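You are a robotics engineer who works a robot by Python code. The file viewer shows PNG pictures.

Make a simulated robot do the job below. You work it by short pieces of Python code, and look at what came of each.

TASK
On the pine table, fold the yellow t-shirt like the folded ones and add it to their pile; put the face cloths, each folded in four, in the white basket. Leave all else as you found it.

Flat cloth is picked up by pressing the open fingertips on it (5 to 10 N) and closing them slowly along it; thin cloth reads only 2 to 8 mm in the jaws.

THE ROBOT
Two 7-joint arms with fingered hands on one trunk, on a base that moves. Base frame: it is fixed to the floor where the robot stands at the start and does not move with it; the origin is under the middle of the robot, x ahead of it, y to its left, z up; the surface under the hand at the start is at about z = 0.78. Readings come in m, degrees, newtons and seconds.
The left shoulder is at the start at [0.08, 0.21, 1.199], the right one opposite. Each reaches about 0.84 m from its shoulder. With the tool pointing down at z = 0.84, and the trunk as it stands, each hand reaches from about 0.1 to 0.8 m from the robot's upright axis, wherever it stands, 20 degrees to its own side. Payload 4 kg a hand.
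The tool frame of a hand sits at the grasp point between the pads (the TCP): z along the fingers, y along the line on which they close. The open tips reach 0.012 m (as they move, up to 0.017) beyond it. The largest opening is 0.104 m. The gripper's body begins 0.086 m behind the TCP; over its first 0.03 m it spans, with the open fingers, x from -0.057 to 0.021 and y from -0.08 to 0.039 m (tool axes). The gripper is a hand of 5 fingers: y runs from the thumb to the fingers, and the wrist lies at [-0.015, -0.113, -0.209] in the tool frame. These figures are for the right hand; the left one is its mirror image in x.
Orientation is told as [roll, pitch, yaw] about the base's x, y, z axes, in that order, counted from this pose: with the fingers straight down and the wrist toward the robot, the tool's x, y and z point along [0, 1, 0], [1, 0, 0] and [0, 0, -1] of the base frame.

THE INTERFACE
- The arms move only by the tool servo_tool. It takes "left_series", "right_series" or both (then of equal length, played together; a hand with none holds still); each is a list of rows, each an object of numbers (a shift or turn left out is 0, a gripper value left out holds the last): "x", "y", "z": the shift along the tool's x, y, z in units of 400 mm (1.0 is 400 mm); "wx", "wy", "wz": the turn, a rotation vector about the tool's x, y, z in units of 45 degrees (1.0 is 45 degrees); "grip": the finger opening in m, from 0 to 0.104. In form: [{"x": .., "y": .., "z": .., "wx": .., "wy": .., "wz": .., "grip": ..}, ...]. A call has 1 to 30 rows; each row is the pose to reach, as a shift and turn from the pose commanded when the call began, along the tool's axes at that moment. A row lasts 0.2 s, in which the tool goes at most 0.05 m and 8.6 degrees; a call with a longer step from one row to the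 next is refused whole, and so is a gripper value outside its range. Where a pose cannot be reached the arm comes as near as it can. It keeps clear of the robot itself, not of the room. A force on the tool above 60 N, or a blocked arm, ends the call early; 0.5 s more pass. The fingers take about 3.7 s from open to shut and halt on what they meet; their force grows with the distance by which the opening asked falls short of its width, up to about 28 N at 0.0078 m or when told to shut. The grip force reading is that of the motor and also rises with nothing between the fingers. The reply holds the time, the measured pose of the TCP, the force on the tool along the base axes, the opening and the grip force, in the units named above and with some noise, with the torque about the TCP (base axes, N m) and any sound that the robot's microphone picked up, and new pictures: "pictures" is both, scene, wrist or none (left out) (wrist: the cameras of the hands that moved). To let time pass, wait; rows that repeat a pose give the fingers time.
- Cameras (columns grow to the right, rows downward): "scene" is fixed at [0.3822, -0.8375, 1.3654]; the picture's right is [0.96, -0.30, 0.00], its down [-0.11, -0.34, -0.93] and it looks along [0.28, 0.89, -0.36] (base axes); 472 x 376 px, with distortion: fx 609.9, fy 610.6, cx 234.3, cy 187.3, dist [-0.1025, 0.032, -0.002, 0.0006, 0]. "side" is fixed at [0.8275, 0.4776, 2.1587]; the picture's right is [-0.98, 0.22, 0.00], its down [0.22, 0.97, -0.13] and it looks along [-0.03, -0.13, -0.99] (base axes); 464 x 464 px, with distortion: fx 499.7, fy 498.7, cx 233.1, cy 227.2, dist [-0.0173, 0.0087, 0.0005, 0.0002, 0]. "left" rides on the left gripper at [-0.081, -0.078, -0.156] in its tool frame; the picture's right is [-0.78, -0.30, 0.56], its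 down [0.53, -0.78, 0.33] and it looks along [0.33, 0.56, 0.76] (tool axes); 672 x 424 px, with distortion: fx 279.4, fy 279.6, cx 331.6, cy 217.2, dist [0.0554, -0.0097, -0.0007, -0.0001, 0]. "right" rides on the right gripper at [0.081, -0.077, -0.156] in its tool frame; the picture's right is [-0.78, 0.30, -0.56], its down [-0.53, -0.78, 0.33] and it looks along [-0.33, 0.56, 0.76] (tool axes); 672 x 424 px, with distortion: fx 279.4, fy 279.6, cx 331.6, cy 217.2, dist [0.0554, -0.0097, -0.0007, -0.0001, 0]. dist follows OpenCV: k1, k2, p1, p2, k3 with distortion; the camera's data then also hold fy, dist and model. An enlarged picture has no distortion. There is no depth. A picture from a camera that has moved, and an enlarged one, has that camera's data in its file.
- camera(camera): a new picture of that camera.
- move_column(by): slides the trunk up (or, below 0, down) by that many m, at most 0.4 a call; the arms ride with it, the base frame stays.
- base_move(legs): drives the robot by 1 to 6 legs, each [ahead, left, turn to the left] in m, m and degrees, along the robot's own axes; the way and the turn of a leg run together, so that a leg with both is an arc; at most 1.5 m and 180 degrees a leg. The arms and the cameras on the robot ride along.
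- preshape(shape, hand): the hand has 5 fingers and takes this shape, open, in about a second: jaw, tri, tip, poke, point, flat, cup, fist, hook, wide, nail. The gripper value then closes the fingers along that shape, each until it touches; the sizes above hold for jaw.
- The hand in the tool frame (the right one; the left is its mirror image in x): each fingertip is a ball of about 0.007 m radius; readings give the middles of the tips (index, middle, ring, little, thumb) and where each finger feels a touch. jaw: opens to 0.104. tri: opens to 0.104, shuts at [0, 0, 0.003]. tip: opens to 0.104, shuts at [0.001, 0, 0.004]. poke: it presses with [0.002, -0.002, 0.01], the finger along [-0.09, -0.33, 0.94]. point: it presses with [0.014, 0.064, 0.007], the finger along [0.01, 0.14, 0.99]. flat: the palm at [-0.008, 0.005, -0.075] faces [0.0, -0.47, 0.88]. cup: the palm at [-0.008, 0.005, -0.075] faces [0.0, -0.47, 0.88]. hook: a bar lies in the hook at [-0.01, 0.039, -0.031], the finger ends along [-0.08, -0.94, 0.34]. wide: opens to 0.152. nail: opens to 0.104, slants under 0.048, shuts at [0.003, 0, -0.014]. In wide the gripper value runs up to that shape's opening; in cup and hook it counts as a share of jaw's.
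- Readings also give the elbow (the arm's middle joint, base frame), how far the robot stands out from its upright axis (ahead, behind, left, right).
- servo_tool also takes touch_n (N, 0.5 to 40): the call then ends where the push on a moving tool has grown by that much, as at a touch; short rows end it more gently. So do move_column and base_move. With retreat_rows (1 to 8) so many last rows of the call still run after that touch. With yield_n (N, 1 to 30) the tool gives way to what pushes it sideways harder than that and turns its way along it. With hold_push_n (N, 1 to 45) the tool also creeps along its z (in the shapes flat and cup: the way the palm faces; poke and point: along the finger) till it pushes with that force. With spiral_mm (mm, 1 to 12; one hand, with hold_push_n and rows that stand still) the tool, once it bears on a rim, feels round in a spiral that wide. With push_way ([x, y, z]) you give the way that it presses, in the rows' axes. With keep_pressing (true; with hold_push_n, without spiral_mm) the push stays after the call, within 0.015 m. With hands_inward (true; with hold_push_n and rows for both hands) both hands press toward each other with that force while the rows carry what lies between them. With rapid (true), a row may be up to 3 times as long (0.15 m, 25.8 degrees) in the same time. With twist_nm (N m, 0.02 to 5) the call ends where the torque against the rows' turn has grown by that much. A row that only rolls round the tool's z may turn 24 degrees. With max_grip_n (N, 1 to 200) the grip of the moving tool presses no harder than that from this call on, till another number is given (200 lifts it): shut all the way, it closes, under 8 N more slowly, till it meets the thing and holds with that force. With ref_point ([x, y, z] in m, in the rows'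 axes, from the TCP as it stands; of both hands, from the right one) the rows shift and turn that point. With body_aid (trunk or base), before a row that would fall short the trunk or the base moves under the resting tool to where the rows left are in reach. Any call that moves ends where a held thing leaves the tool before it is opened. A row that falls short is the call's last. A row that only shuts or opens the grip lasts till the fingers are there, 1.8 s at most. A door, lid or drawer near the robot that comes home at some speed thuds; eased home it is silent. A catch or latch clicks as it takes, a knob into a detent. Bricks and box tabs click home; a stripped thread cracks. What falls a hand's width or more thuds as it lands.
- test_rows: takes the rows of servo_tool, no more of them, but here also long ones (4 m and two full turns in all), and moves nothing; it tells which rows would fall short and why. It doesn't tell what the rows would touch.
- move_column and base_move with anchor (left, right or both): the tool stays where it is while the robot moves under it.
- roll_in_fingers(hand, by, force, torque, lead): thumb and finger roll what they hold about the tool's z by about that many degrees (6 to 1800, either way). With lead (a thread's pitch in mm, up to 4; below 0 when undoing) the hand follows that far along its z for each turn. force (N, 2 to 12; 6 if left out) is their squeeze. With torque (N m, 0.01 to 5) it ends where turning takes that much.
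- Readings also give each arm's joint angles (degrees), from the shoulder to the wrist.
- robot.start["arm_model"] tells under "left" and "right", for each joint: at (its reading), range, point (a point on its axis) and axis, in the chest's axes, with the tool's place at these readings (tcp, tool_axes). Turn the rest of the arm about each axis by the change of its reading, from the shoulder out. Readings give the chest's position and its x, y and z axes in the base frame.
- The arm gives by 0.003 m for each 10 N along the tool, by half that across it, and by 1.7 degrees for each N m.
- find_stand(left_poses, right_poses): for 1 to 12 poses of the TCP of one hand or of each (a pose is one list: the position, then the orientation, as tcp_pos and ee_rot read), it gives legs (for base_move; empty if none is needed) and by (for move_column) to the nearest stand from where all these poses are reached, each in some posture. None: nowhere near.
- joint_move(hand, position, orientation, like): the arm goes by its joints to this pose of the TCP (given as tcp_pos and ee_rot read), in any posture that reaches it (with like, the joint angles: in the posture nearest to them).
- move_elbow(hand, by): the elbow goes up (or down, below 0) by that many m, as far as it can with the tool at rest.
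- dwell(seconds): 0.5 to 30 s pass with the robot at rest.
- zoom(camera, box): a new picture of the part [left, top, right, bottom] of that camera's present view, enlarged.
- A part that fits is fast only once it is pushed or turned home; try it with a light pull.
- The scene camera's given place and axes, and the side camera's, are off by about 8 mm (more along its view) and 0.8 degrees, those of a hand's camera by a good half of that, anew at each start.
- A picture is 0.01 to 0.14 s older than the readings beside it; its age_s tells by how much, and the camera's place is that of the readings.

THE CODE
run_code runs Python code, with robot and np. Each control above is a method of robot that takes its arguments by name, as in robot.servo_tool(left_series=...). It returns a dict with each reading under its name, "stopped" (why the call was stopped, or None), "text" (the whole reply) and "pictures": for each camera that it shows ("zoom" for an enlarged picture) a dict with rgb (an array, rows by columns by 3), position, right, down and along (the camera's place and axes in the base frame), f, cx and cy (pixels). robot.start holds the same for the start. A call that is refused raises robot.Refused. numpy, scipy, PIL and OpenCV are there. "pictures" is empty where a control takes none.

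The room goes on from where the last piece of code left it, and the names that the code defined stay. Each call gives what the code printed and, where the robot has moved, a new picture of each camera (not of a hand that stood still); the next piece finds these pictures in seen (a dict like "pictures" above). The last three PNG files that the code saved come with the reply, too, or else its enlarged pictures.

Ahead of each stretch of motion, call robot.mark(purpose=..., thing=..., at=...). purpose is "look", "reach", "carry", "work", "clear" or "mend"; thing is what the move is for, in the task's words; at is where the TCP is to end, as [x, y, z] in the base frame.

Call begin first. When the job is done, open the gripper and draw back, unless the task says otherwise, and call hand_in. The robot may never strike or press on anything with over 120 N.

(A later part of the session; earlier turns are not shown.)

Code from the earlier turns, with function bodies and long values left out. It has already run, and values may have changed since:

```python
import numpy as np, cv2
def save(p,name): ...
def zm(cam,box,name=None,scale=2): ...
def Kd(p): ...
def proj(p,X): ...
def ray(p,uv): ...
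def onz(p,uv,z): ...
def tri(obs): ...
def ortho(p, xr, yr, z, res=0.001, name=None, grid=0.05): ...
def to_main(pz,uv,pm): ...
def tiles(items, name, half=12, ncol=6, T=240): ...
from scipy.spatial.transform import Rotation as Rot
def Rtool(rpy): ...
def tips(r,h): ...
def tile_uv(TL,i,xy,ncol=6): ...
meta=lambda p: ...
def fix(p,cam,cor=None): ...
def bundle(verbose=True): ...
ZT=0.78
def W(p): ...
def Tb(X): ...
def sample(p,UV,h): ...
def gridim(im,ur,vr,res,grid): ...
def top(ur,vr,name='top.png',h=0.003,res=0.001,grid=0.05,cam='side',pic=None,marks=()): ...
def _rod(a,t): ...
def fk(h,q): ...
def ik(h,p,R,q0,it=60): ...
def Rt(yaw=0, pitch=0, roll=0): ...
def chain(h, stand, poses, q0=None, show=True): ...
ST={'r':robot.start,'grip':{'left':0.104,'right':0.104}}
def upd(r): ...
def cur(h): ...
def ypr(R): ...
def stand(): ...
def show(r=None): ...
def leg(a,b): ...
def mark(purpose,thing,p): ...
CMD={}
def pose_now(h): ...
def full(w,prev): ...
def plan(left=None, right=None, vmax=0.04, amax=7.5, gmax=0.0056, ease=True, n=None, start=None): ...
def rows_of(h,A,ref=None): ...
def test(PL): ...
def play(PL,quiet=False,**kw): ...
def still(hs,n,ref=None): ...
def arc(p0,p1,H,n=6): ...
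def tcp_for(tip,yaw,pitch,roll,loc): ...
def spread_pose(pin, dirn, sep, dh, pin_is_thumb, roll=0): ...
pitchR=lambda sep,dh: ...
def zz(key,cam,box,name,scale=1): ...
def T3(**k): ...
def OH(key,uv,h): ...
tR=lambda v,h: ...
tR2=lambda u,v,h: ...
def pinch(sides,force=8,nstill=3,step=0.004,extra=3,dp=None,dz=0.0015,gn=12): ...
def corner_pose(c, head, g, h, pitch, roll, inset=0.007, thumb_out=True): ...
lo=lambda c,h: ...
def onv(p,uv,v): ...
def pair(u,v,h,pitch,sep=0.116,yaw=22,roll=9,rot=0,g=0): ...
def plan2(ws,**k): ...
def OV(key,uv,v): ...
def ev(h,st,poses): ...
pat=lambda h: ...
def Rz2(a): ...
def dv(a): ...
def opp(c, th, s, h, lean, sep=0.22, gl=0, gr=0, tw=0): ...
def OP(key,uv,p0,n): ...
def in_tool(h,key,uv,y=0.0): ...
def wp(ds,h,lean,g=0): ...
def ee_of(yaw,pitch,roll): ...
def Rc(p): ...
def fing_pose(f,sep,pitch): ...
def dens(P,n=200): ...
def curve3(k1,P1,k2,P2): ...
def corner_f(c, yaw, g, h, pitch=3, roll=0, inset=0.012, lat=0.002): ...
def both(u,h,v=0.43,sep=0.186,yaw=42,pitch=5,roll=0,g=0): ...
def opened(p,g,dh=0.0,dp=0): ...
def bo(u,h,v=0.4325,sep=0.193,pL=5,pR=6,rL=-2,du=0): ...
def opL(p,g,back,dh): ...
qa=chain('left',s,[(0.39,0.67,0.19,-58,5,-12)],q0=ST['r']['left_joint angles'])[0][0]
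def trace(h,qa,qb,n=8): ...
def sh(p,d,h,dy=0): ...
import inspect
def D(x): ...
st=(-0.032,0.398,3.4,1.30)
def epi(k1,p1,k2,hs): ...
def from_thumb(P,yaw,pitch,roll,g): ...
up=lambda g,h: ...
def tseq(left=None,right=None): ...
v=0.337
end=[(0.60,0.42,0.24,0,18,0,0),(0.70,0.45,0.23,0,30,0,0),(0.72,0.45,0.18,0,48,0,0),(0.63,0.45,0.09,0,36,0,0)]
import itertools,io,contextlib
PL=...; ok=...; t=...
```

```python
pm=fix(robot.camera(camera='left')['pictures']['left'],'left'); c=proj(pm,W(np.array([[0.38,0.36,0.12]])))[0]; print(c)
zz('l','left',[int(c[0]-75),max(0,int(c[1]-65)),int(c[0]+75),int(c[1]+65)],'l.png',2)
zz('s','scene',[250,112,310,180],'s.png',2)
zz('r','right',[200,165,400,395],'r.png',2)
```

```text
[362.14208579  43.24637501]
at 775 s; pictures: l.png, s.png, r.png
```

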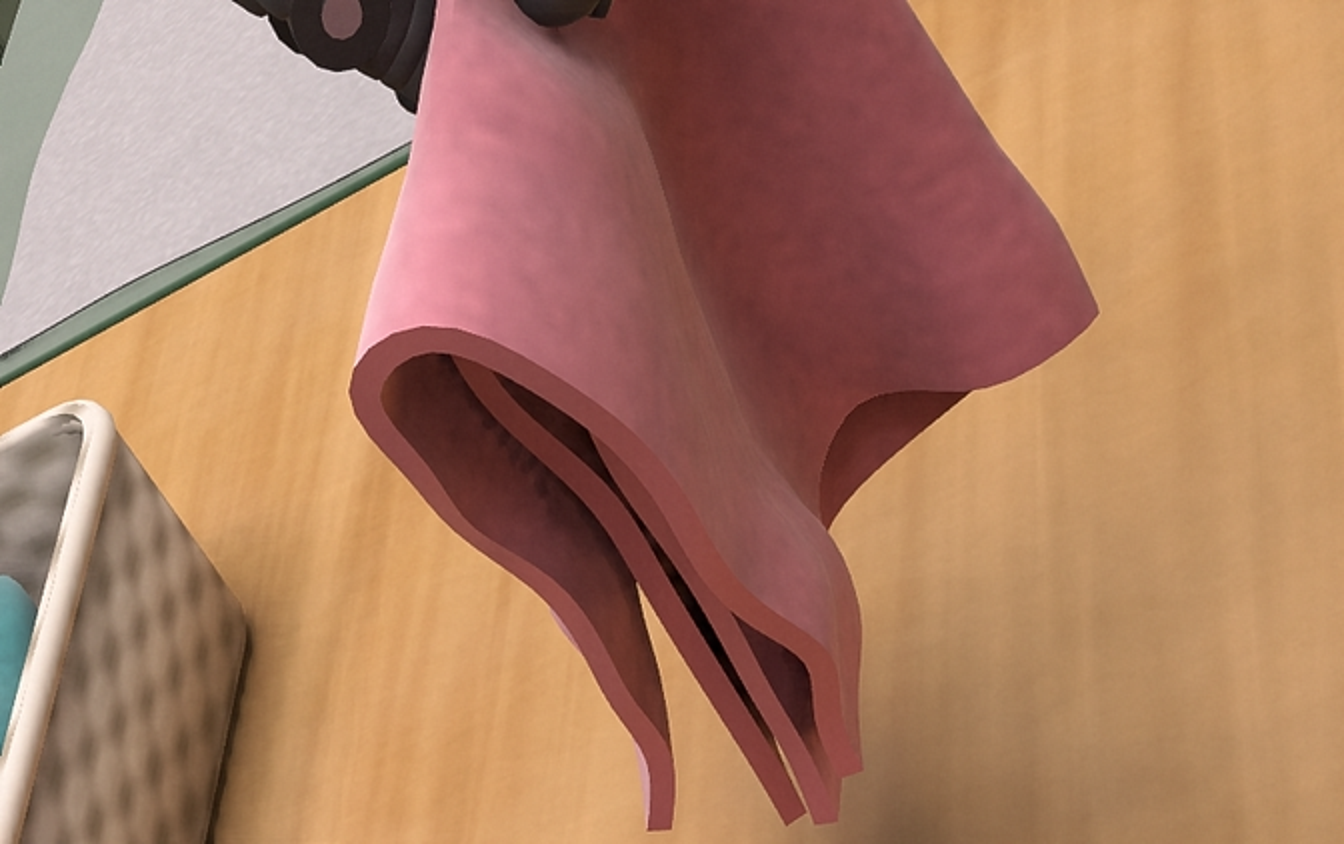

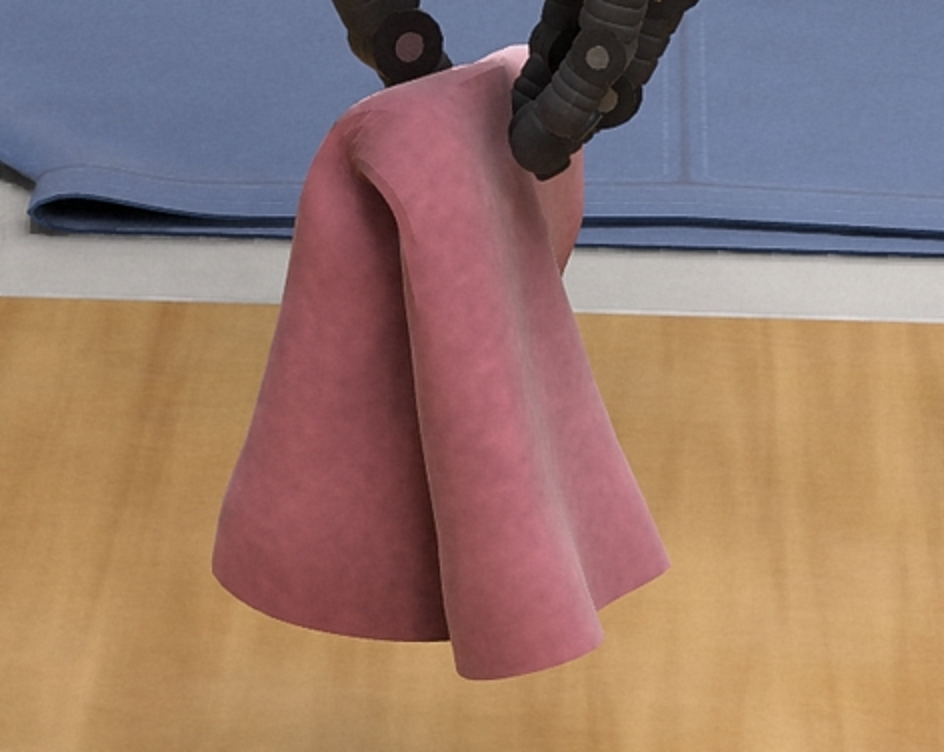

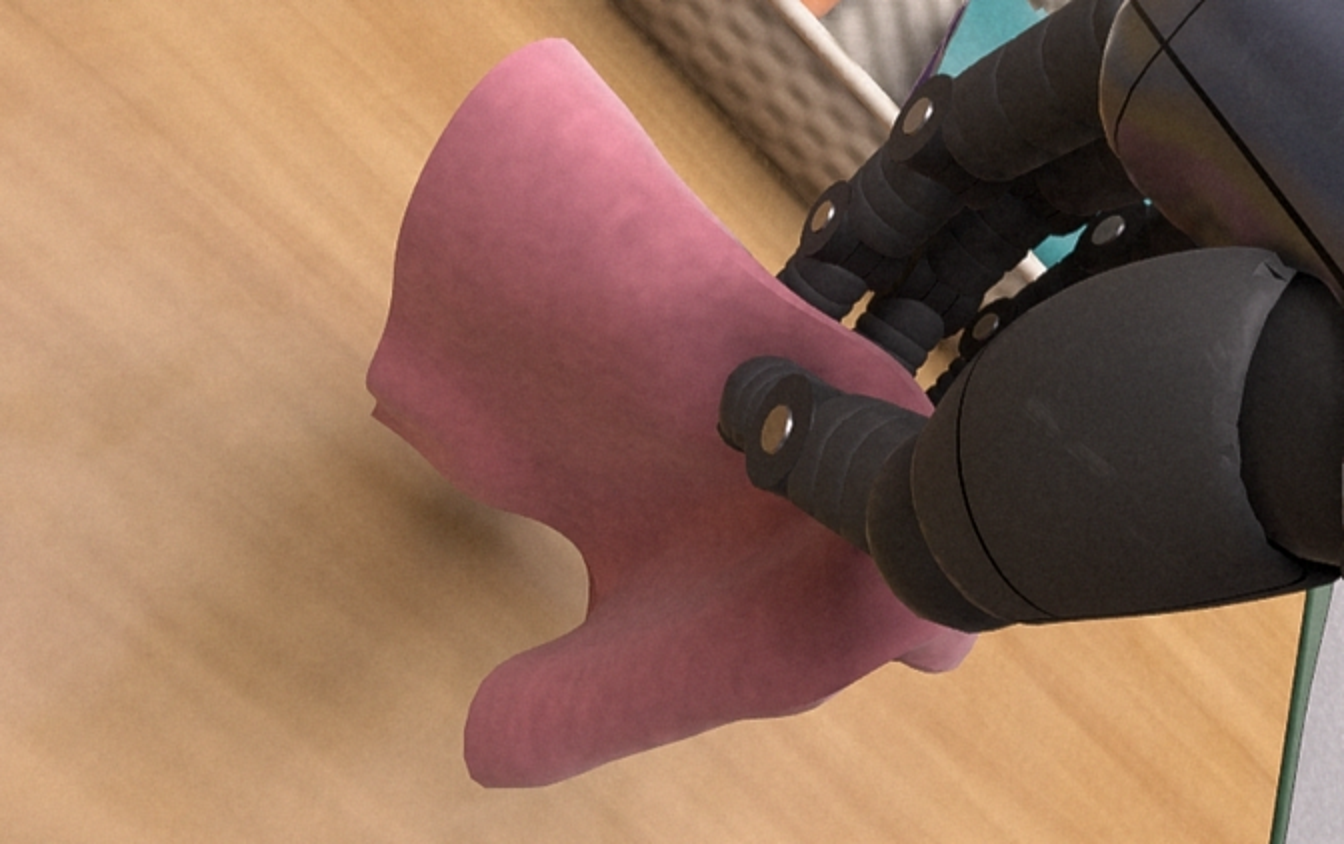

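```python
tcp=pose_now('right')[:3]; Rr=Rot.from_euler('z',-15,degrees=True).as_matrix()
def D(x): print('   d',np.linalg.norm(x-tcp).round(3),'rel (hand yaw 0)',(Rr@(x-tcp)).round(3))
print('spine thumb end'); D(T3(l=(1098,313),s=(213,570),r=(470,765)))
print('ply1 corner'); D(T3(l=(853,772),r=(378,402)))
print('ply2 corner'); D(T3(l=(825,822),r=(373,414)))
print('crease open end'); D(T3(l=(385,345),r=(555,38)))
print('bottom edge apex'); D(T3(l=(822,470),r=(585,560)))
D(T3(l=(870,395),r=(588,618)))
print('spine finger end'); D(T3(s=(462,676),r=(965,655)))
print('ply4 corner'); D(T3(l=(660,830),s=(670,565)))
epi('s',(603,640),'r',(0.06,0.07,0.08))
```

```text
spine thumb end
[0.3237 0.3403 0.0789] [np.float64(0.002), np.float64(0.001), np.float64(0.0016)]
   d 0.117 rel (hand yaw 0) [-0.06  -0.005 -0.101]
ply1 corner
[0.3708 0.4062 0.0637] [np.float64(0.0012), np.float64(0.0012)]
   d 0.125 rel (hand yaw 0) [ 0.003  0.047 -0.116]
ply2 corner
[0.3758 0.4048 0.0534] [np.float64(0.0027), np.float64(0.0027)]
   d 0.134 rel (hand yaw 0) [ 0.007  0.044 -0.126]
crease open end
[0.3932 0.4316 0.1765] [np.float64(0.0018), np.float64(0.0018)]
   d 0.072 rel (hand yaw 0) [ 0.031  0.066 -0.003]
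bottom edge apex
[0.3716 0.3466 0.0783] [np.float64(0.0002), np.float64(0.0002)]
   d 0.103 rel (hand yaw 0) [-0.012 -0.011 -0.101]
[0.3608 0.3396 0.0831] [np.float64(0.0001), np.float64(0.0001)]
   d 0.101 rel (hand yaw 0) [-0.024 -0.015 -0.097]
spine finger end
[0.3965 0.2525 0.0945] [np.float64(0.016), np.float64(0.016)]
   d 0.138 rel (hand yaw 0) [-0.012 -0.108 -0.085]
ply4 corner
[0.4189 0.3954 0.0595] [np.float64(0.0097), np.float64(0.0097)]
   d 0.131 rel (hand yaw 0) [ 0.046  0.024 -0.12 ]
[0.413 0.352 0.06 ] [629. 432.]
[0.412 0.324 0.07 ] [718. 493.]
[0.412 0.297 0.08 ] [809. 556.]
at 775 s; pictures: none, as the robot has not moved
```

```python
PL=plan(right=[(0.43,0.38,0.205,19,8,12,0),(0.50,0.41,0.23,22,14,30,0)],vmax=0.02,amax=4)
t=test(PL)
if 'every row' in t['text']:
    r=play(PL); upd(robot.dwell(seconds=0.5))
    pm=fix(robot.camera(camera='left')['pictures']['left'],'left'); c=proj(pm,W(np.array([[0.50,0.42,0.16]])))[0]; print(c)
    zz('l','left',[int(c[0]-90),max(0,int(c[1]-80)),int(c[0]+90),int(c[1]+80)],'l.png',2)
    zz('s','scene',[290,85,360,165],'s.png',2)
    zz('r','right',[180,150,400,424],'r.png',2)
```

```text
rows 11 | right hand would fall short: row 7, 8, 9, 10, 11 (row 7: joint 1 at its end (1 is at the shoulder); short by 0.011 m and 3.0 degrees; another posture of the arm reaches the last pose; with body_aid the robot looks for a place from which the rows are in reach)
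right fingertips at the last pose, as now bent (base frame): [[1.057, 0.52, 1.013], [1.057, 0.505, 1.005], [1.054, 0.489, 0.999], [1.056, 0.469, 1.002], [1.037, 0.52, 1.01]]
at 775 s; pictures: scene, side
```

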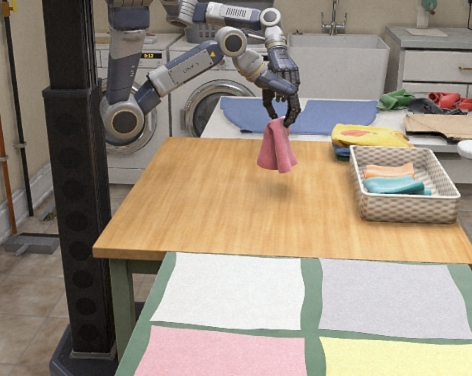

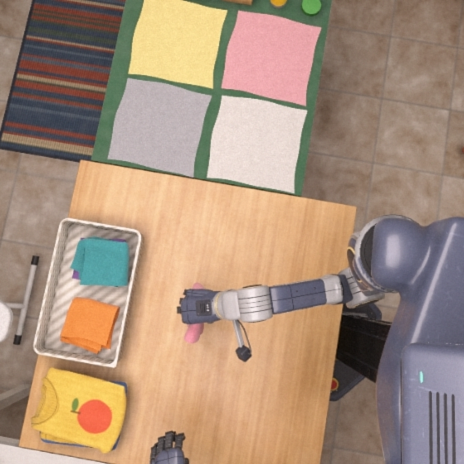

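```python
cands={'a':[(0.44,0.375,0.21,13,6,0,0),(0.49,0.39,0.225,14,9,6,0),(0.52,0.41,0.235,22,14,30,0)],
'b':[(0.46,0.38,0.215,10,8,0,0),(0.50,0.39,0.228,12,10,3,0),(0.53,0.41,0.24,22,14,30,0)],
'c':[(0.41,0.39,0.21,22,4,0,0),(0.47,0.41,0.235,24,6,8,0),(0.51,0.42,0.24,24,12,30,0)],
'd':[(0.40,0.41,0.22,20,4,0,0),(0.46,0.43,0.24,22,6,10,0),(0.51,0.43,0.24,24,12,30,0)]}
tail=[(0.62,0.43,0.24,22,22,30,0),(0.72,0.43,0.19,22,35,30,0),(0.64,0.45,0.10,22,35,0,0)]
for k,A in cands.items():
    print(k); test(plan(right=A+tail,vmax=0.02,amax=4))
```

```text
a
rows 34 | right hand would fall short: row 7, 8, 9, 10, 11, 12, 13, 14, 15, 16, 17, 18, 19, 20, 21, 22, 23, 24, 25, 26, 27, 28, 29, 30 (row 7: joint 1 at its end (1 is at the shoulder); short by 0.005 m and 2.0 degrees; another posture of the arm reaches the last pose; with body_aid the robot looks for a place from which the rows are in reach)
right fingertips at the last pose, as now bent (base frame): [[1.202, 0.503, 0.885], [1.2, 0.486, 0.884], [1.195, 0.47, 0.884], [1.189, 0.454, 0.895], [1.185, 0.504, 0.875]]
b
rows 35 | right hand would fall short: row 8, 9, 10, 11, 12, 13, 14, 15, 16, 17, 18, 19, 20, 21, 22, 23, 24, 25, 26, 27, 28, 29, 30 (row 8: joint 1 at its end (1 is at the shoulder); short by 0.005 m and 3.0 degrees; another posture of the arm reaches the last pose; with body_aid the robot looks for a place from which the rows are in reach)
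right fingertips at the last pose, as now bent (base frame): [[1.202, 0.503, 0.885], [1.2, 0.486, 0.884], [1.195, 0.47, 0.884], [1.189, 0.454, 0.895], [1.185, 0.504, 0.875]]
c
rows 34 | right hand would fall short: row 6, 7, 8, 9, 10, 11, 12, 13, 14, 15, 16, 17, 18, 19, 20, 21, 22, 23, 24, 25, 26, 27, 28, 29, 30 (row 6: joint 1, 2 at its end (1 is at the shoulder); short by 0.004 m and 1.0 degrees; another posture of the arm reaches the last pose; with body_aid the robot looks for a place from which the rows are in reach)
right fingertips at the last pose, as now bent (base frame): [[1.202, 0.503, 0.885], [1.2, 0.486, 0.884], [1.195, 0.47, 0.884], [1.189, 0.454, 0.895], [1.185, 0.504, 0.875]]
d
rows 34 | right hand would fall short: row 8, 9, 10, 11, 12, 13, 14, 15, 16, 17, 18, 19, 20, 21, 22, 23, 24, 25, 26, 27, 28, 29, 30 (row 8: joint 1 at its end (1 is at the shoulder); short by 0.006 m and 2.0 degrees; another posture of the arm reaches the last pose; with body_aid the robot looks for a place from which the rows are in reach)
right fingertips at the last pose, as now bent (base frame): [[1.202, 0.503, 0.885], [1.2, 0.486, 0.884], [1.195, 0.47, 0.884], [1.189, 0.454, 0.895], [1.185, 0.504, 0.875]]
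at 775 s; pictures: scene, side
```

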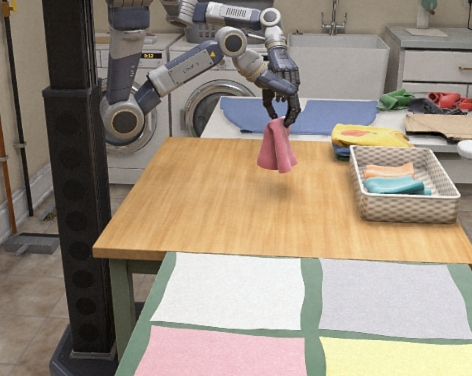

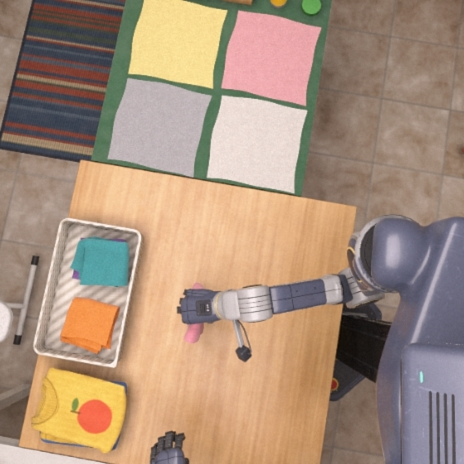

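```python
tgt=(0.47,0.40,0.23,20,8,12)
o=chain('right',st,[tgt],q0=np.array([55,40,-80,100,40,-70,0.]))
qa=np.array(ST['r']['right_joint angles']); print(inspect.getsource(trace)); trace('right',qa,o[0][0])
```

```text
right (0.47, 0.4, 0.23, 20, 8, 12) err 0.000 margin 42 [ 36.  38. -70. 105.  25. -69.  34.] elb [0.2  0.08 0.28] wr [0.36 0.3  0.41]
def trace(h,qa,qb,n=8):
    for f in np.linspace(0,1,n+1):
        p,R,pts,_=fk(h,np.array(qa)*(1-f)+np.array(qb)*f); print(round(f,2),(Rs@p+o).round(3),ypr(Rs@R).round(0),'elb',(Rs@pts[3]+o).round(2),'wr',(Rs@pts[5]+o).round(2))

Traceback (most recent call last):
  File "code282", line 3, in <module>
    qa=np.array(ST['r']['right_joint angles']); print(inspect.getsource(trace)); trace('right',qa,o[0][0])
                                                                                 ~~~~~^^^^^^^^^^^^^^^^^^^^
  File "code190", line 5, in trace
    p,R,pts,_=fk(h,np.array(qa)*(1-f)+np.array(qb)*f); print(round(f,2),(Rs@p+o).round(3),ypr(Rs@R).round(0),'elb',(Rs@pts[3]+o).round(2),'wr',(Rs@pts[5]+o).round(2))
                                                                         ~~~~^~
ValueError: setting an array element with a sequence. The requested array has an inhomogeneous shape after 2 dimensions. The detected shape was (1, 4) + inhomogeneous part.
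at 775 s; pictures: none, as the robot has not moved
```

```python
qb=o[0][0].copy()
Rs=Rot.from_euler('z',st[2],degrees=True).as_matrix(); o=np.array([st[0],st[1],st[3]-ZT])
trace('right',qa,qb)
```

```text
0.0 [0.379 0.362 0.182] [15.  4.  0.] elb [0.02 0.23 0.23] wr [0.26 0.31 0.38]
0.12 [0.384 0.362 0.172] [16.  4.  1.] elb [0.03 0.2  0.22] wr [0.27 0.31 0.37]
0.25 [0.391 0.362 0.166] [17.  4.  2.] elb [0.04 0.18 0.22] wr [0.28 0.3  0.37]
0.38 [0.4   0.362 0.164] [18.  4.  3.] elb [0.07 0.15 0.22] wr [0.29 0.3  0.36]
0.5 [0.412 0.363 0.167] [19.  4.  4.] elb [0.09 0.13 0.23] wr [0.3  0.29 0.37]
0.62 [0.426 0.367 0.175] [19.  5.  5.] elb [0.11 0.11 0.24] wr [0.31 0.29 0.37]
0.75 [0.441 0.374 0.188] [19.  6.  7.] elb [0.14 0.1  0.25] wr [0.33 0.29 0.38]
0.88 [0.456 0.385 0.206] [20.  7.  9.] elb [0.17 0.09 0.26] wr [0.34 0.29 0.4 ]
1.0 [0.47 0.4  0.23] [20.  8. 12.] elb [0.2  0.08 0.28] wr [0.36 0.3  0.41]
at 775 s; pictures: none, as the robot has not moved
```

```python
tgt=(0.49,0.41,0.235,22,10,28)
qb=chain('right',st,[tgt],q0=np.array([45,35,-78,100,35,-65,20.]))[0][0]
hs=[(Rs@fk('right',qa*(1-f)+qb*f)[0]+o)[2] for f in np.linspace(0,1,11)]; print(np.round(hs,3))
if min(hs)>0.155:
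    mark('carry','pink face cloth',(0.64,0.45,0.10))
    r=upd(robot.joint_move(hand='right',position=list(map(float,W(tgt[:3]))),orientation=list(map(float,ee_of(*tgt[3:]))),like=list(map(float,qb))))
    CMD.pop('right',None); show(r)
    pm=fix(robot.camera(camera='left')['pictures']['left'],'left'); c=proj(pm,W(np.array([[0.49,0.42,0.16]])))[0]; print(c)
    zz('l','left',[int(c[0]-90),max(0,int(c[1]-80)),int(c[0]+90),int(c[1]+80)],'l.png',2)
    zz('s','scene',[285,85,355,165],'s.png',2)
    zz('r','right',[180,150,400,424],'r.png',2)
```

```text
right (0.49, 0.41, 0.235, 22, 10, 28) err 0.000 margin 51 [ 39.  36. -65.  96.  47. -57.  21.] elb [0.18 0.08 0.27] wr [0.4  0.25 0.39]
[0.182 0.17  0.161 0.156 0.153 0.155 0.162 0.172 0.188 0.209 0.235]
at 775 s; pictures: none, as the robot has not moved
```

```python
mark('carry','pink face cloth',(0.64,0.45,0.10))
r=upd(robot.joint_move(hand='right',position=list(map(float,W(tgt[:3]))),orientation=list(map(float,ee_of(*tgt[3:]))),like=list(map(float,qb))))
CMD.pop('right',None); show(r)
pm=fix(robot.camera(camera='left')['pictures']['left'],'left'); c=proj(pm,W(np.array([[0.49,0.42,0.16]])))[0]; print(c)
zz('l','left',[int(c[0]-90),max(0,int(c[1]-80)),int(c[0]+90),int(c[1]+80)],'l.png',2)
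zz('s','scene',[285,85,355,165],'s.png',2)
zz('r','right',[180,150,400,424],'r.png',2)
```

```text
stopped: None | t 777.6
left uvh [0.3597 0.6791 0.1696] ypr [-64.7   3.1  -5. ] F [ 1.5  0.5 -1.1] gap 0.0387 gf 0.1 q [80.4, 64.9, -97.8, 92.2, 102.1, -65.6, -62.0] elb [0.04 0.88 0.39]
right uvh [0.4903 0.4109 0.2349] ypr [22.1  9.9 27.9] F [ 0.6 -0.8  1.5] gap 0.0098 gf 11.8 q [37.4, 34.3, -61.7, 96.8, 45.5, -58.9, 19.4] elb [0.18 0.09 0.27]
stand [-0.031  0.398  3.4    1.3  ]
[268.94170402  83.53922313]
at 779 s; pictures: scene, right, side, l.png, s.png, r.png
```

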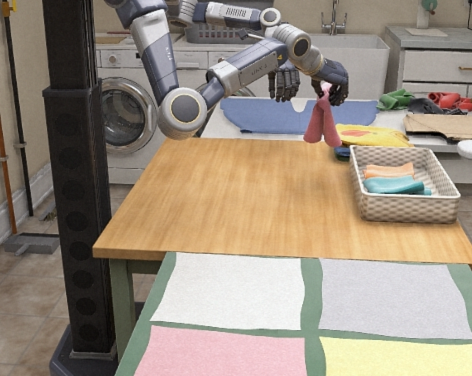

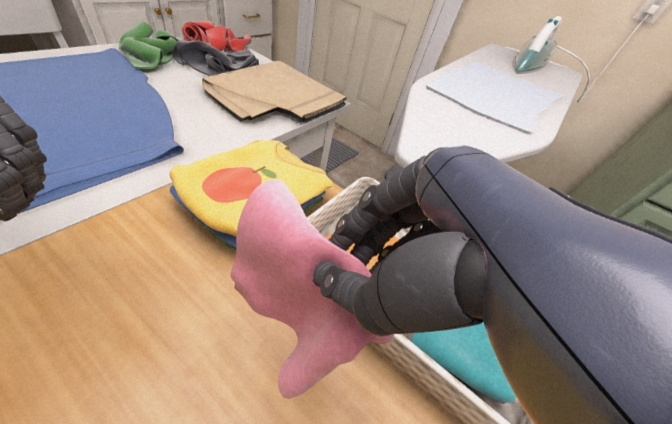

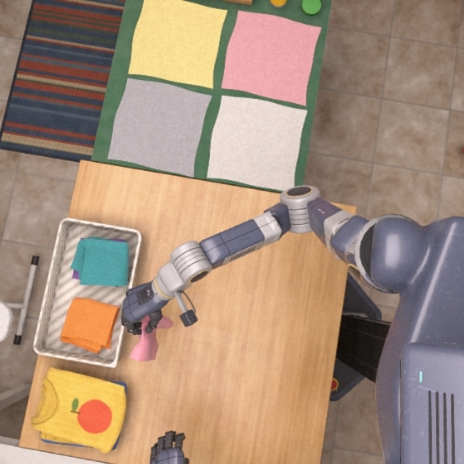

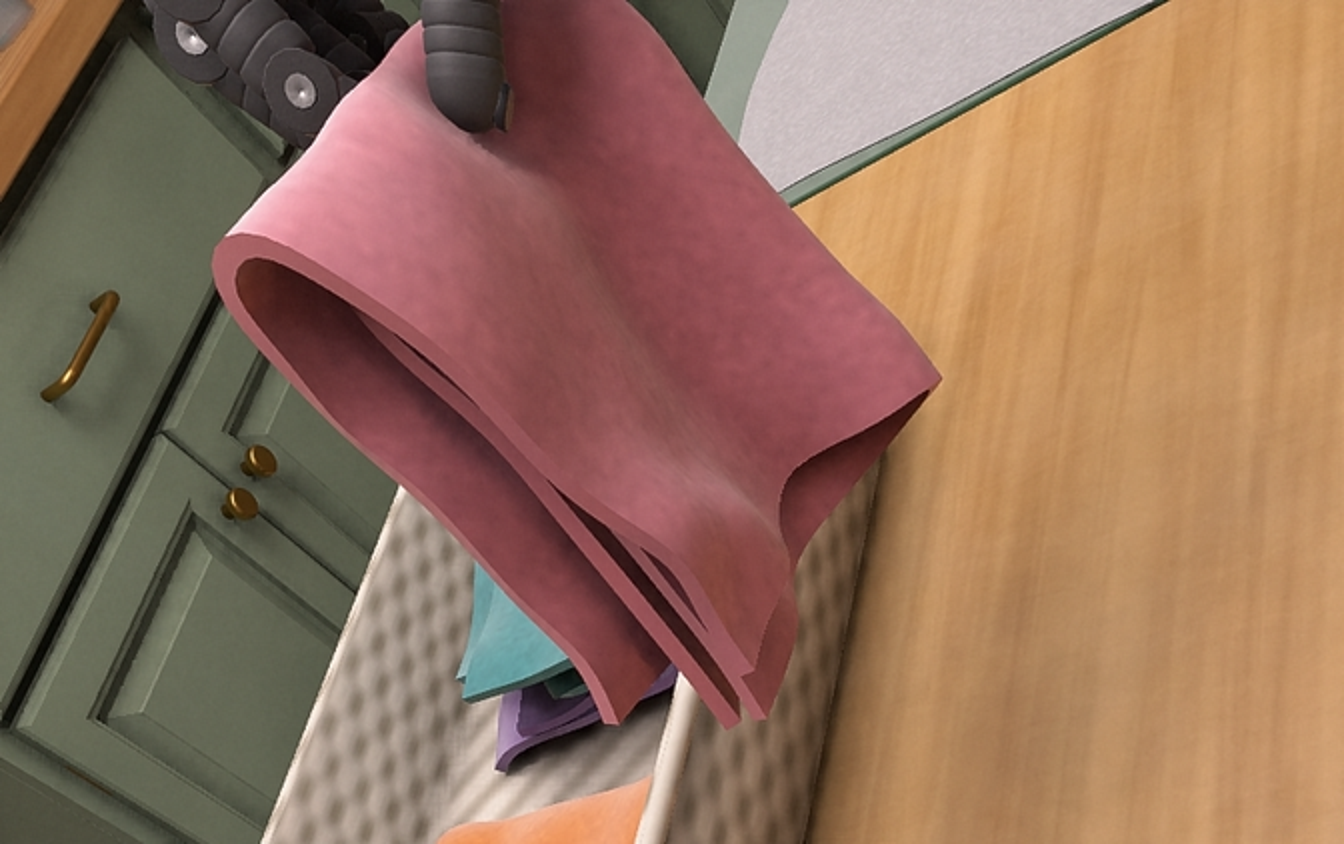

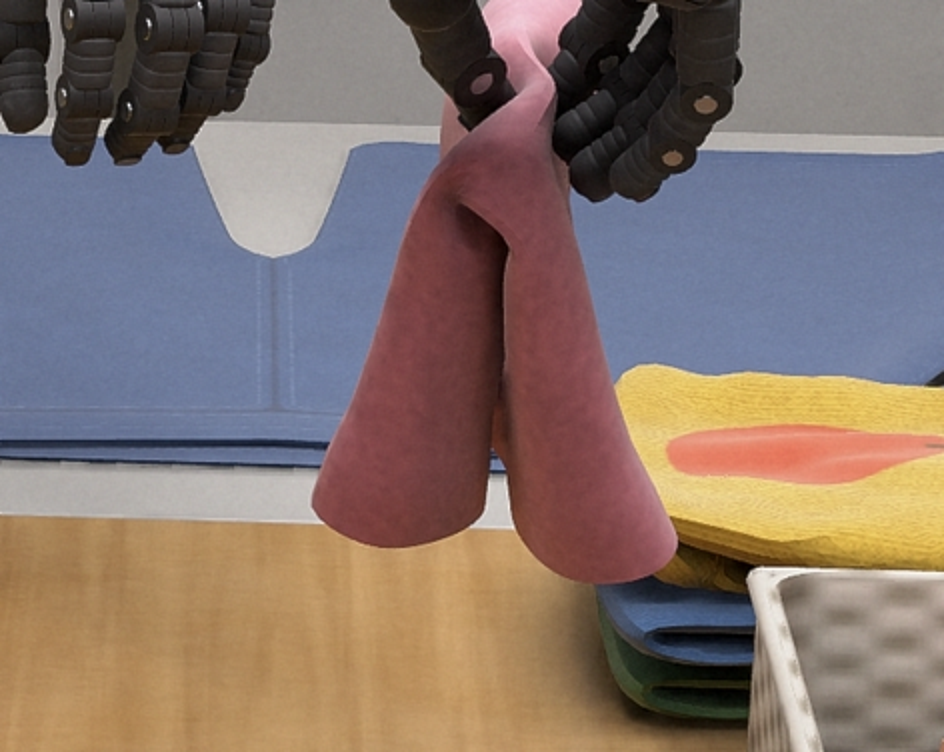

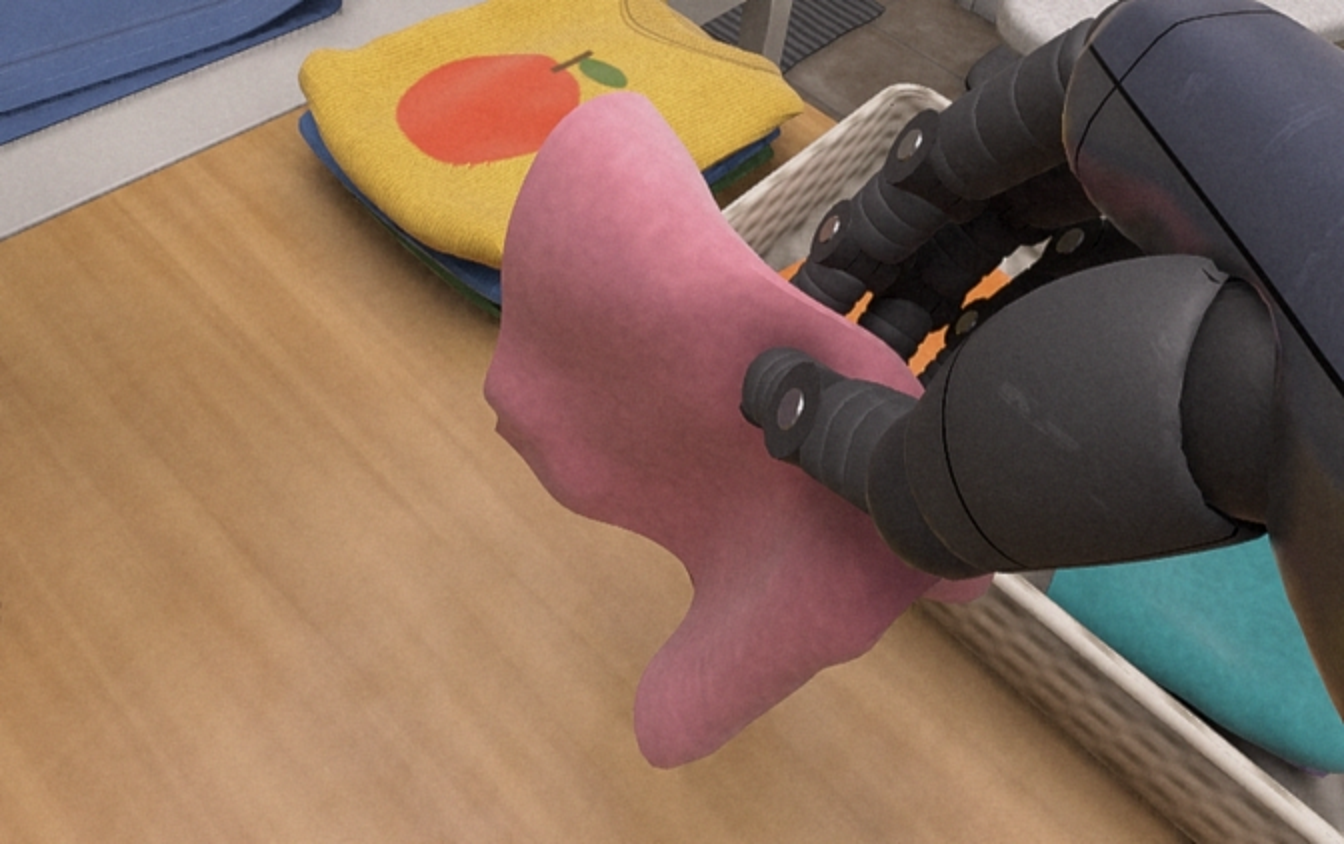

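```python
tcp=pose_now('right')[:3]
def D(x): print('   d',np.linalg.norm(x-tcp).round(3),'rel',(x-tcp).round(3))
print('spine thumb end'); D(T3(l=(941,380),s=(313,505),r=(650,755)))
print('ply1 corner'); D(T3(l=(748,672),r=(498,418)))
print('ply2 corner'); D(T3(l=(757,718),r=(498,430)))
print('crease open end'); D(T3(l=(228,240),r=(635,93)))
print('bottom edge'); D(T3(l=(790,475),r=(692,590))); D(T3(l=(786,560),r=(585,515)))
print('finger spine'); 
for v in (0.37,0.385,0.40): D(OV('s',(678,545),v)); D(OV('s',(600,583),v))
print('orange'); top((0.56,0.82),(0.32,0.56),'t.png',res=0.0004,grid=0.02,h=0.035)
zz('s2','scene',[355,150,430,200],'s.png',2)
```

```text
spine thumb end
[0.4384 0.3998 0.1283] [np.float64(0.0016), np.float64(0.0005), np.float64(0.0011)]
   d 0.119 rel [-0.052 -0.011 -0.107]
ply1 corner
[0.4681 0.4921 0.1407] [np.float64(0.0013), np.float64(0.0013)]
   d 0.126 rel [-0.022  0.081 -0.094]
ply2 corner
[0.4707 0.4953 0.1302] [np.float64(0.0008), np.float64(0.0008)]
   d 0.136 rel [-0.02   0.084 -0.105]
crease open end
[0.5002 0.4754 0.2564] [np.float64(0.0019), np.float64(0.0019)]
   d 0.069 rel [0.01  0.065 0.022]
bottom edge
[0.4743 0.4193 0.1339] [np.float64(0.0009), np.float64(0.0009)]
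   d 0.103 rel [-0.016  0.008 -0.101]
[0.4672 0.4543 0.1367] [np.float64(0.0003), np.float64(0.0003)]
   d 0.11 rel [-0.023  0.043 -0.098]
finger spine
   d 0.122 rel [ 0.045 -0.041 -0.106]
   d 0.126 rel [ 0.025 -0.041 -0.117]
   d 0.122 rel [ 0.046 -0.026 -0.11 ]
   d 0.127 rel [ 0.026 -0.026 -0.122]
   d 0.125 rel [ 0.047 -0.011 -0.115]
   d 0.13 rel [ 0.027 -0.011 -0.126]
orange
at 779 s; pictures: t.png, s.png
```

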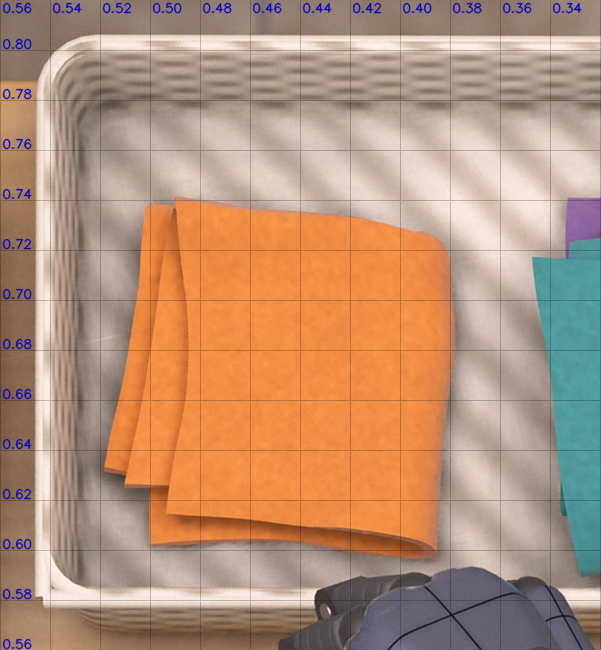

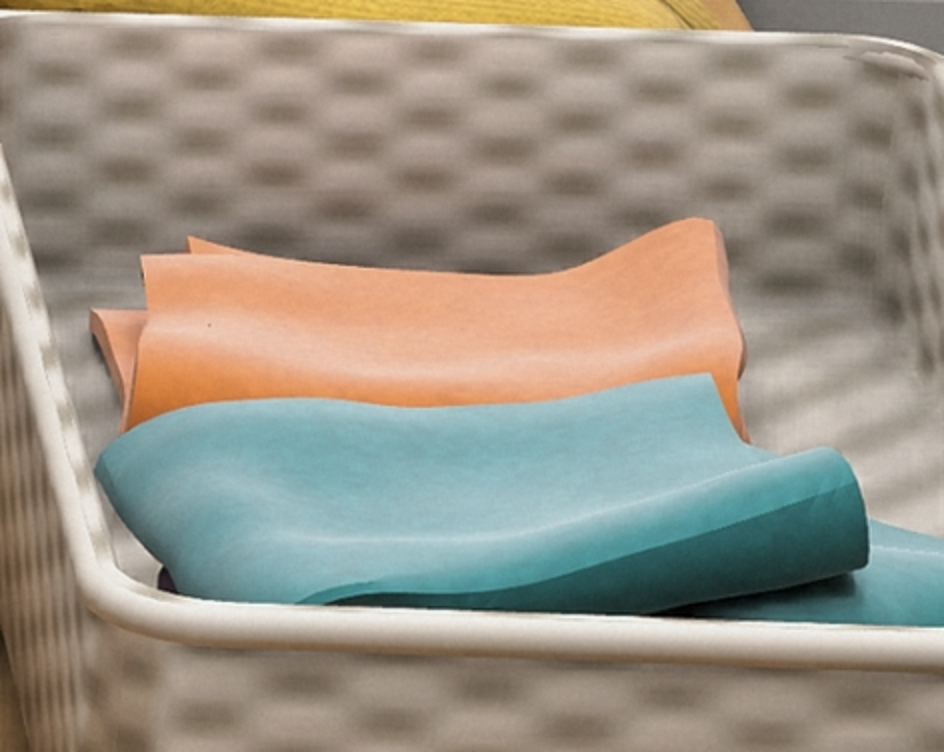

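```python
print(OV('l',(730,725),0.495).round(3),OV('l',(612,722),0.495).round(3),OV('l',(612,722),0.485).round(3))
r=ST['r']
chain('left',st,[(0.36,0.68,0.17,-65,3,-5),(0.40,0.60,0.20,-35,2,-55),(0.44,0.52,0.20,-5,0,-105),(0.44,0.445,0.225,-3,0,-112),(0.44,0.47,0.29,-3,0,-55),(0.46,0.47,0.30,-10,0,-5),(0.60,0.44,0.26,-35,10,0),(0.73,0.39,0.20,-45,30,-10),(0.635,0.495,0.075,-45,25,0)],q0=np.array(r['left_joint angles']))
chain('right',st,[(0.45,0.38,0.30,22,10,35),(0.45,0.37,0.27,22,10,60),(0.45,0.36,0.25,15,10,90)],q0=np.array(r['right_joint angles']));
```

```text
[0.479 0.495 0.131] [0.505 0.495 0.143] [0.516 0.485 0.135]
left (0.36, 0.68, 0.17, -65, 3, -5) err 0.000 margin 27 [ 80.  55. -88.  91.  92. -76. -61.] elb [0.04 0.86 0.35] wr [0.34 0.81 0.37]
left (0.4, 0.6, 0.2, -35, 2, -55) err 0.000 margin 29 [ 60.  44. -68.  67. 105. -86. -25.] elb [0.11 0.8  0.3 ] wr [0.41 0.81 0.3 ]
left (0.44, 0.52, 0.2, -5, 0, -105) err 0.000 margin 36 [ 36.  13. -26.  56. 114. -79. -16.] elb [0.07 0.65 0.22] wr [0.34 0.73 0.13]
left (0.44, 0.445, 0.225, -3, 0, -112) err 0.000 margin 43 [ 10.   7. -10.  62. 121. -68. -18.] elb [0.05 0.62 0.22] wr [0.34 0.64 0.13]
left (0.44, 0.47, 0.29, -3, 0, -55) err 0.000 margin 39 [ 25.  16. -24. 106.  54. -76.  23.] elb [0.09 0.65 0.23] wr [0.34 0.66 0.4 ]
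left (0.46, 0.47, 0.3, -10, 0, -5) err 0.000 margin 30 [ 30.  65. -73. 105.  43. -85.  51.] elb [0.25 0.78 0.39] wr [0.35 0.52 0.51]
left (0.6, 0.44, 0.26, -35, 10, 0) err 0.000 margin 61 [ 20.  63. -67.  71.  54. -54.   4.] elb [0.27 0.73 0.38] wr [0.49 0.54 0.45]
left (0.73, 0.39, 0.2, -45, 30, -10) err 0.057 margin 0 [ -8.  73. -10.   2.  88. -45. -88.] elb [0.31 0.59 0.41] wr [0.61 0.57 0.36]
left (0.635, 0.495, 0.075, -45, 25, 0) err 0.000 margin 29 [  4.  42. -12.  31.  75. -44. -85.] elb [0.22 0.64 0.28] wr [0.51 0.64 0.22]
right (0.45, 0.38, 0.3, 22, 10, 35) err 0.000 margin 39 [ 49.  37. -63. 108.  58. -66.  22.] elb [0.17 0.05 0.28] wr [0.37 0.2  0.44]
right (0.45, 0.37, 0.27, 22, 10, 60) err 0.000 margin 48 [ 52.  25. -55.  91.  84. -67.  -1.] elb [0.12 0.09 0.24] wr [0.4  0.15 0.34]
right (0.45, 0.36, 0.25, 15, 10, 90) err 0.000 margin 42 [ 40.  14. -35.  72. 106. -73. -16.] elb [0.1  0.15 0.23] wr [0.4  0.13 0.22]
at 779 s; pictures: none, as the robot has not moved
```

```python
PL=plan(left=[(0.395,0.63,0.19,-38,2,-50,0.052),(0.45,0.545,0.195,-4,0,-108,0.066)],
        right=[(0.475,0.40,0.27,22,10,31,0),(0.46,0.39,0.30,22,10,35,0)],vmax=0.03,amax=7)
t=test(PL)
if 'every row' in t['text']:
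    mark('reach','pink face cloth',(0.455,0.47,0.22)); r=play(PL)
    zz('l','left',[240,130,520,370],'l.png',2); zz('r','right',[180,150,400,424],'r.png',2)
```

```text
rows 19 | every row is in reach
left fingertips at the last pose, as now bent (base frame): [[1.072, 0.644, 0.982], [1.07, 0.639, 0.966], [1.07, 0.638, 0.949], [1.075, 0.643, 0.93], [1.023, 0.667, 0.976]]
right fingertips at the last pose, as now bent (base frame): [[1.012, 0.517, 1.082], [1.011, 0.502, 1.073], [1.009, 0.487, 1.066], [1.011, 0.467, 1.067], [0.992, 0.516, 1.081]]
stopped: None | t 783.3
left uvh [0.4491 0.5444 0.195 ] ypr [  -4.3   -0.  -107.6] F [ 1.5 -1.6  0.1] gap 0.0661 gf 0.1 q [57.1, 24.8, -68.4, 49.4, 142.2, -74.2, -24.7] elb [0.08 0.72 0.24]
right uvh [0.4596 0.3884 0.3   ] ypr [22.  10.  35.2] F [0.7 0.6 2.2] gap 0.0098 gf 12.2 q [42.9, 35.3, -56.9, 105.9, 55.7, -67.9, 21.1] elb [0.17 0.07 0.27]
  > left joints allow a turn about the tool's z of: [40.0, -130.0]
  > right joints allow a turn about the tool's z of: [150.0, -180.0]
stand [-0.032  0.398  3.4    1.3  ]
at 784 s; pictures: scene, right, left, side, l.png, r.png
```

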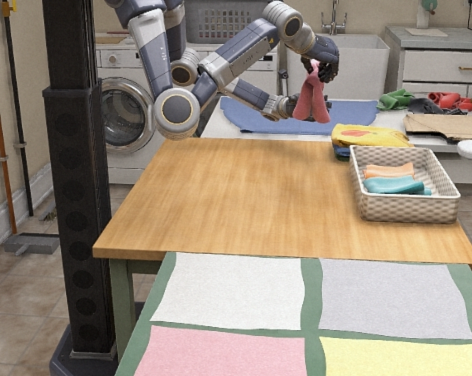

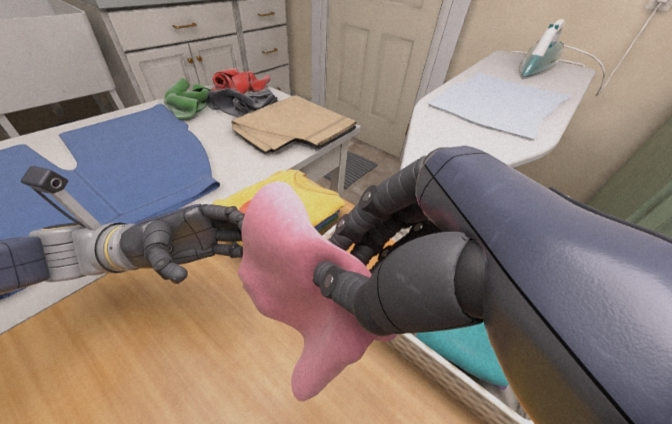

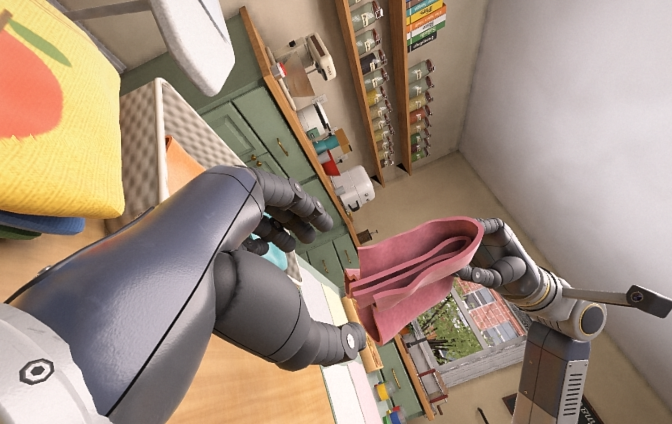

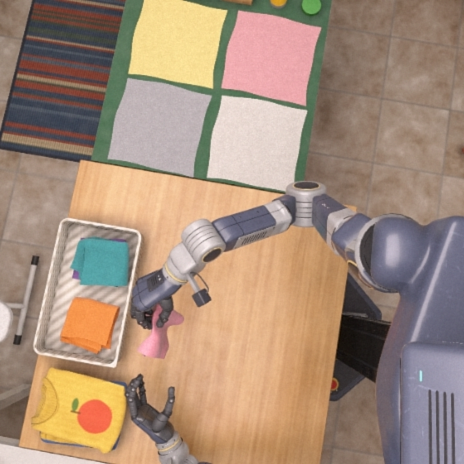

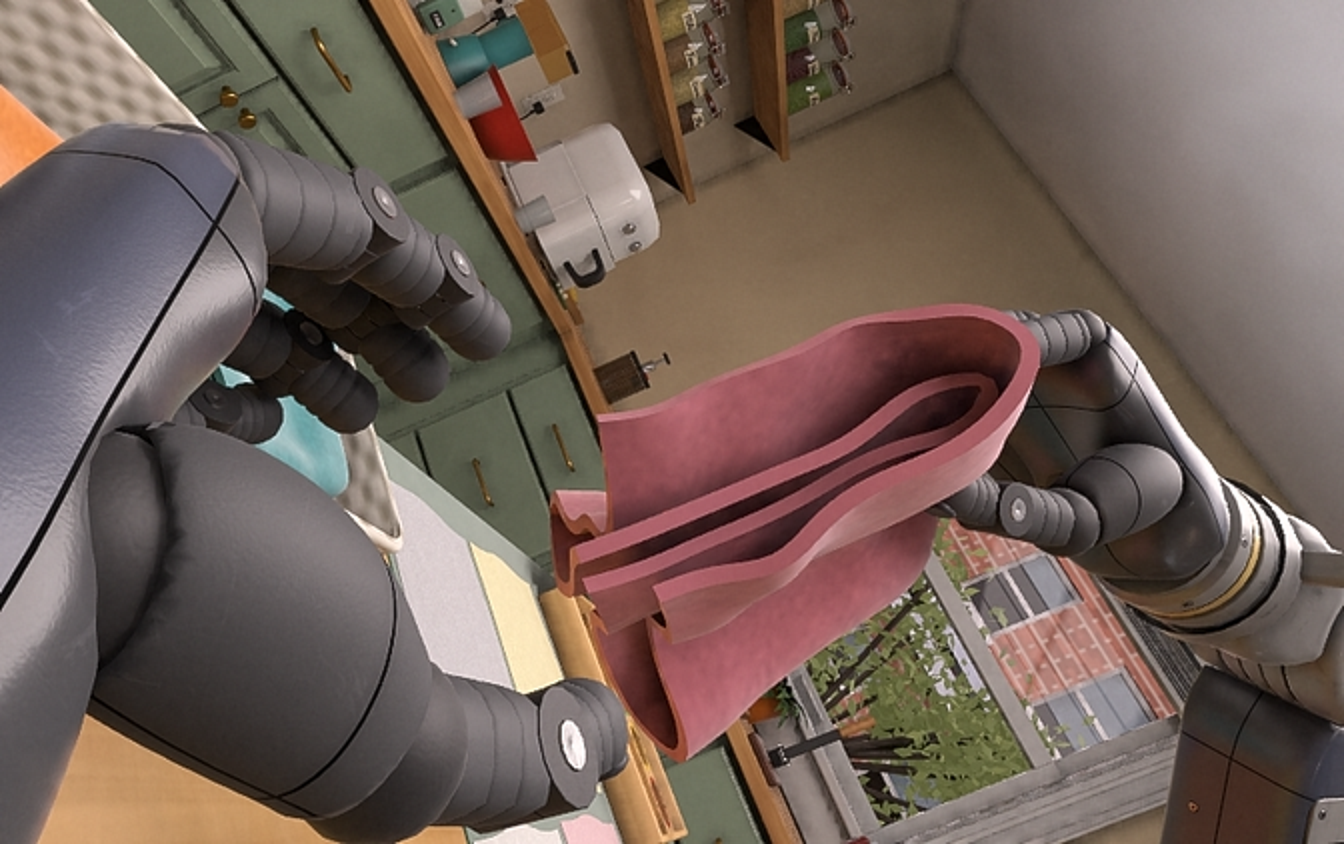

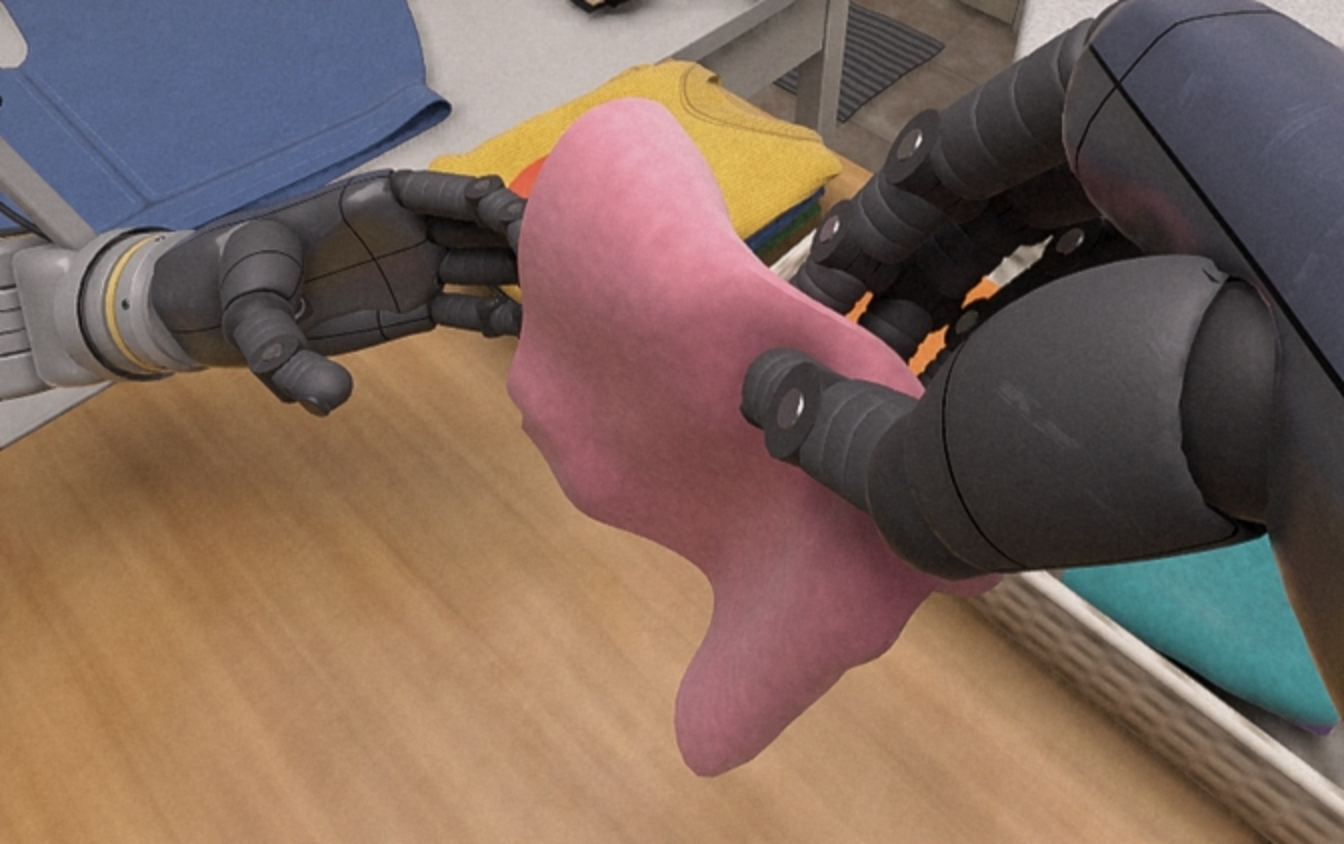

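```python
c1=T3(l=(657,590),r=(524,416)); c2=T3(l=(586,585),r=(522,425))
for n,p in (('1',(657,590)),('2',(586,585)),('3',(574,555)),('4',(600,419)),('crease',(1030,345)),('ply1 edge',(790,560)),('ply4 edge',(720,385))):
    print(n,OV('l',p,0.478).round(3),OV('l',p,0.488).round(3))
zz('t','side',[125,300,195,370],'t.png',2)
```

```text
[0.4388 0.4791 0.2112] [np.float64(0.0009), np.float64(0.0009)]
[0.4426 0.487  0.1962] [np.float64(0.0011), np.float64(0.0011)]
1 [0.438 0.478 0.211] [0.436 0.488 0.211]
2 [0.446 0.478 0.195] [0.443 0.488 0.197]
3 [0.454 0.478 0.195] [0.451 0.488 0.197]
4 [0.484 0.478 0.214] [0.48  0.488 0.215]
crease [0.457 0.478 0.315] [0.454 0.488 0.312]
ply1 edge [0.433 0.478 0.242] [0.431 0.488 0.241]
ply4 edge [0.479 0.478 0.246] [0.475 0.488 0.245]
at 784 s; pictures: t.png
```

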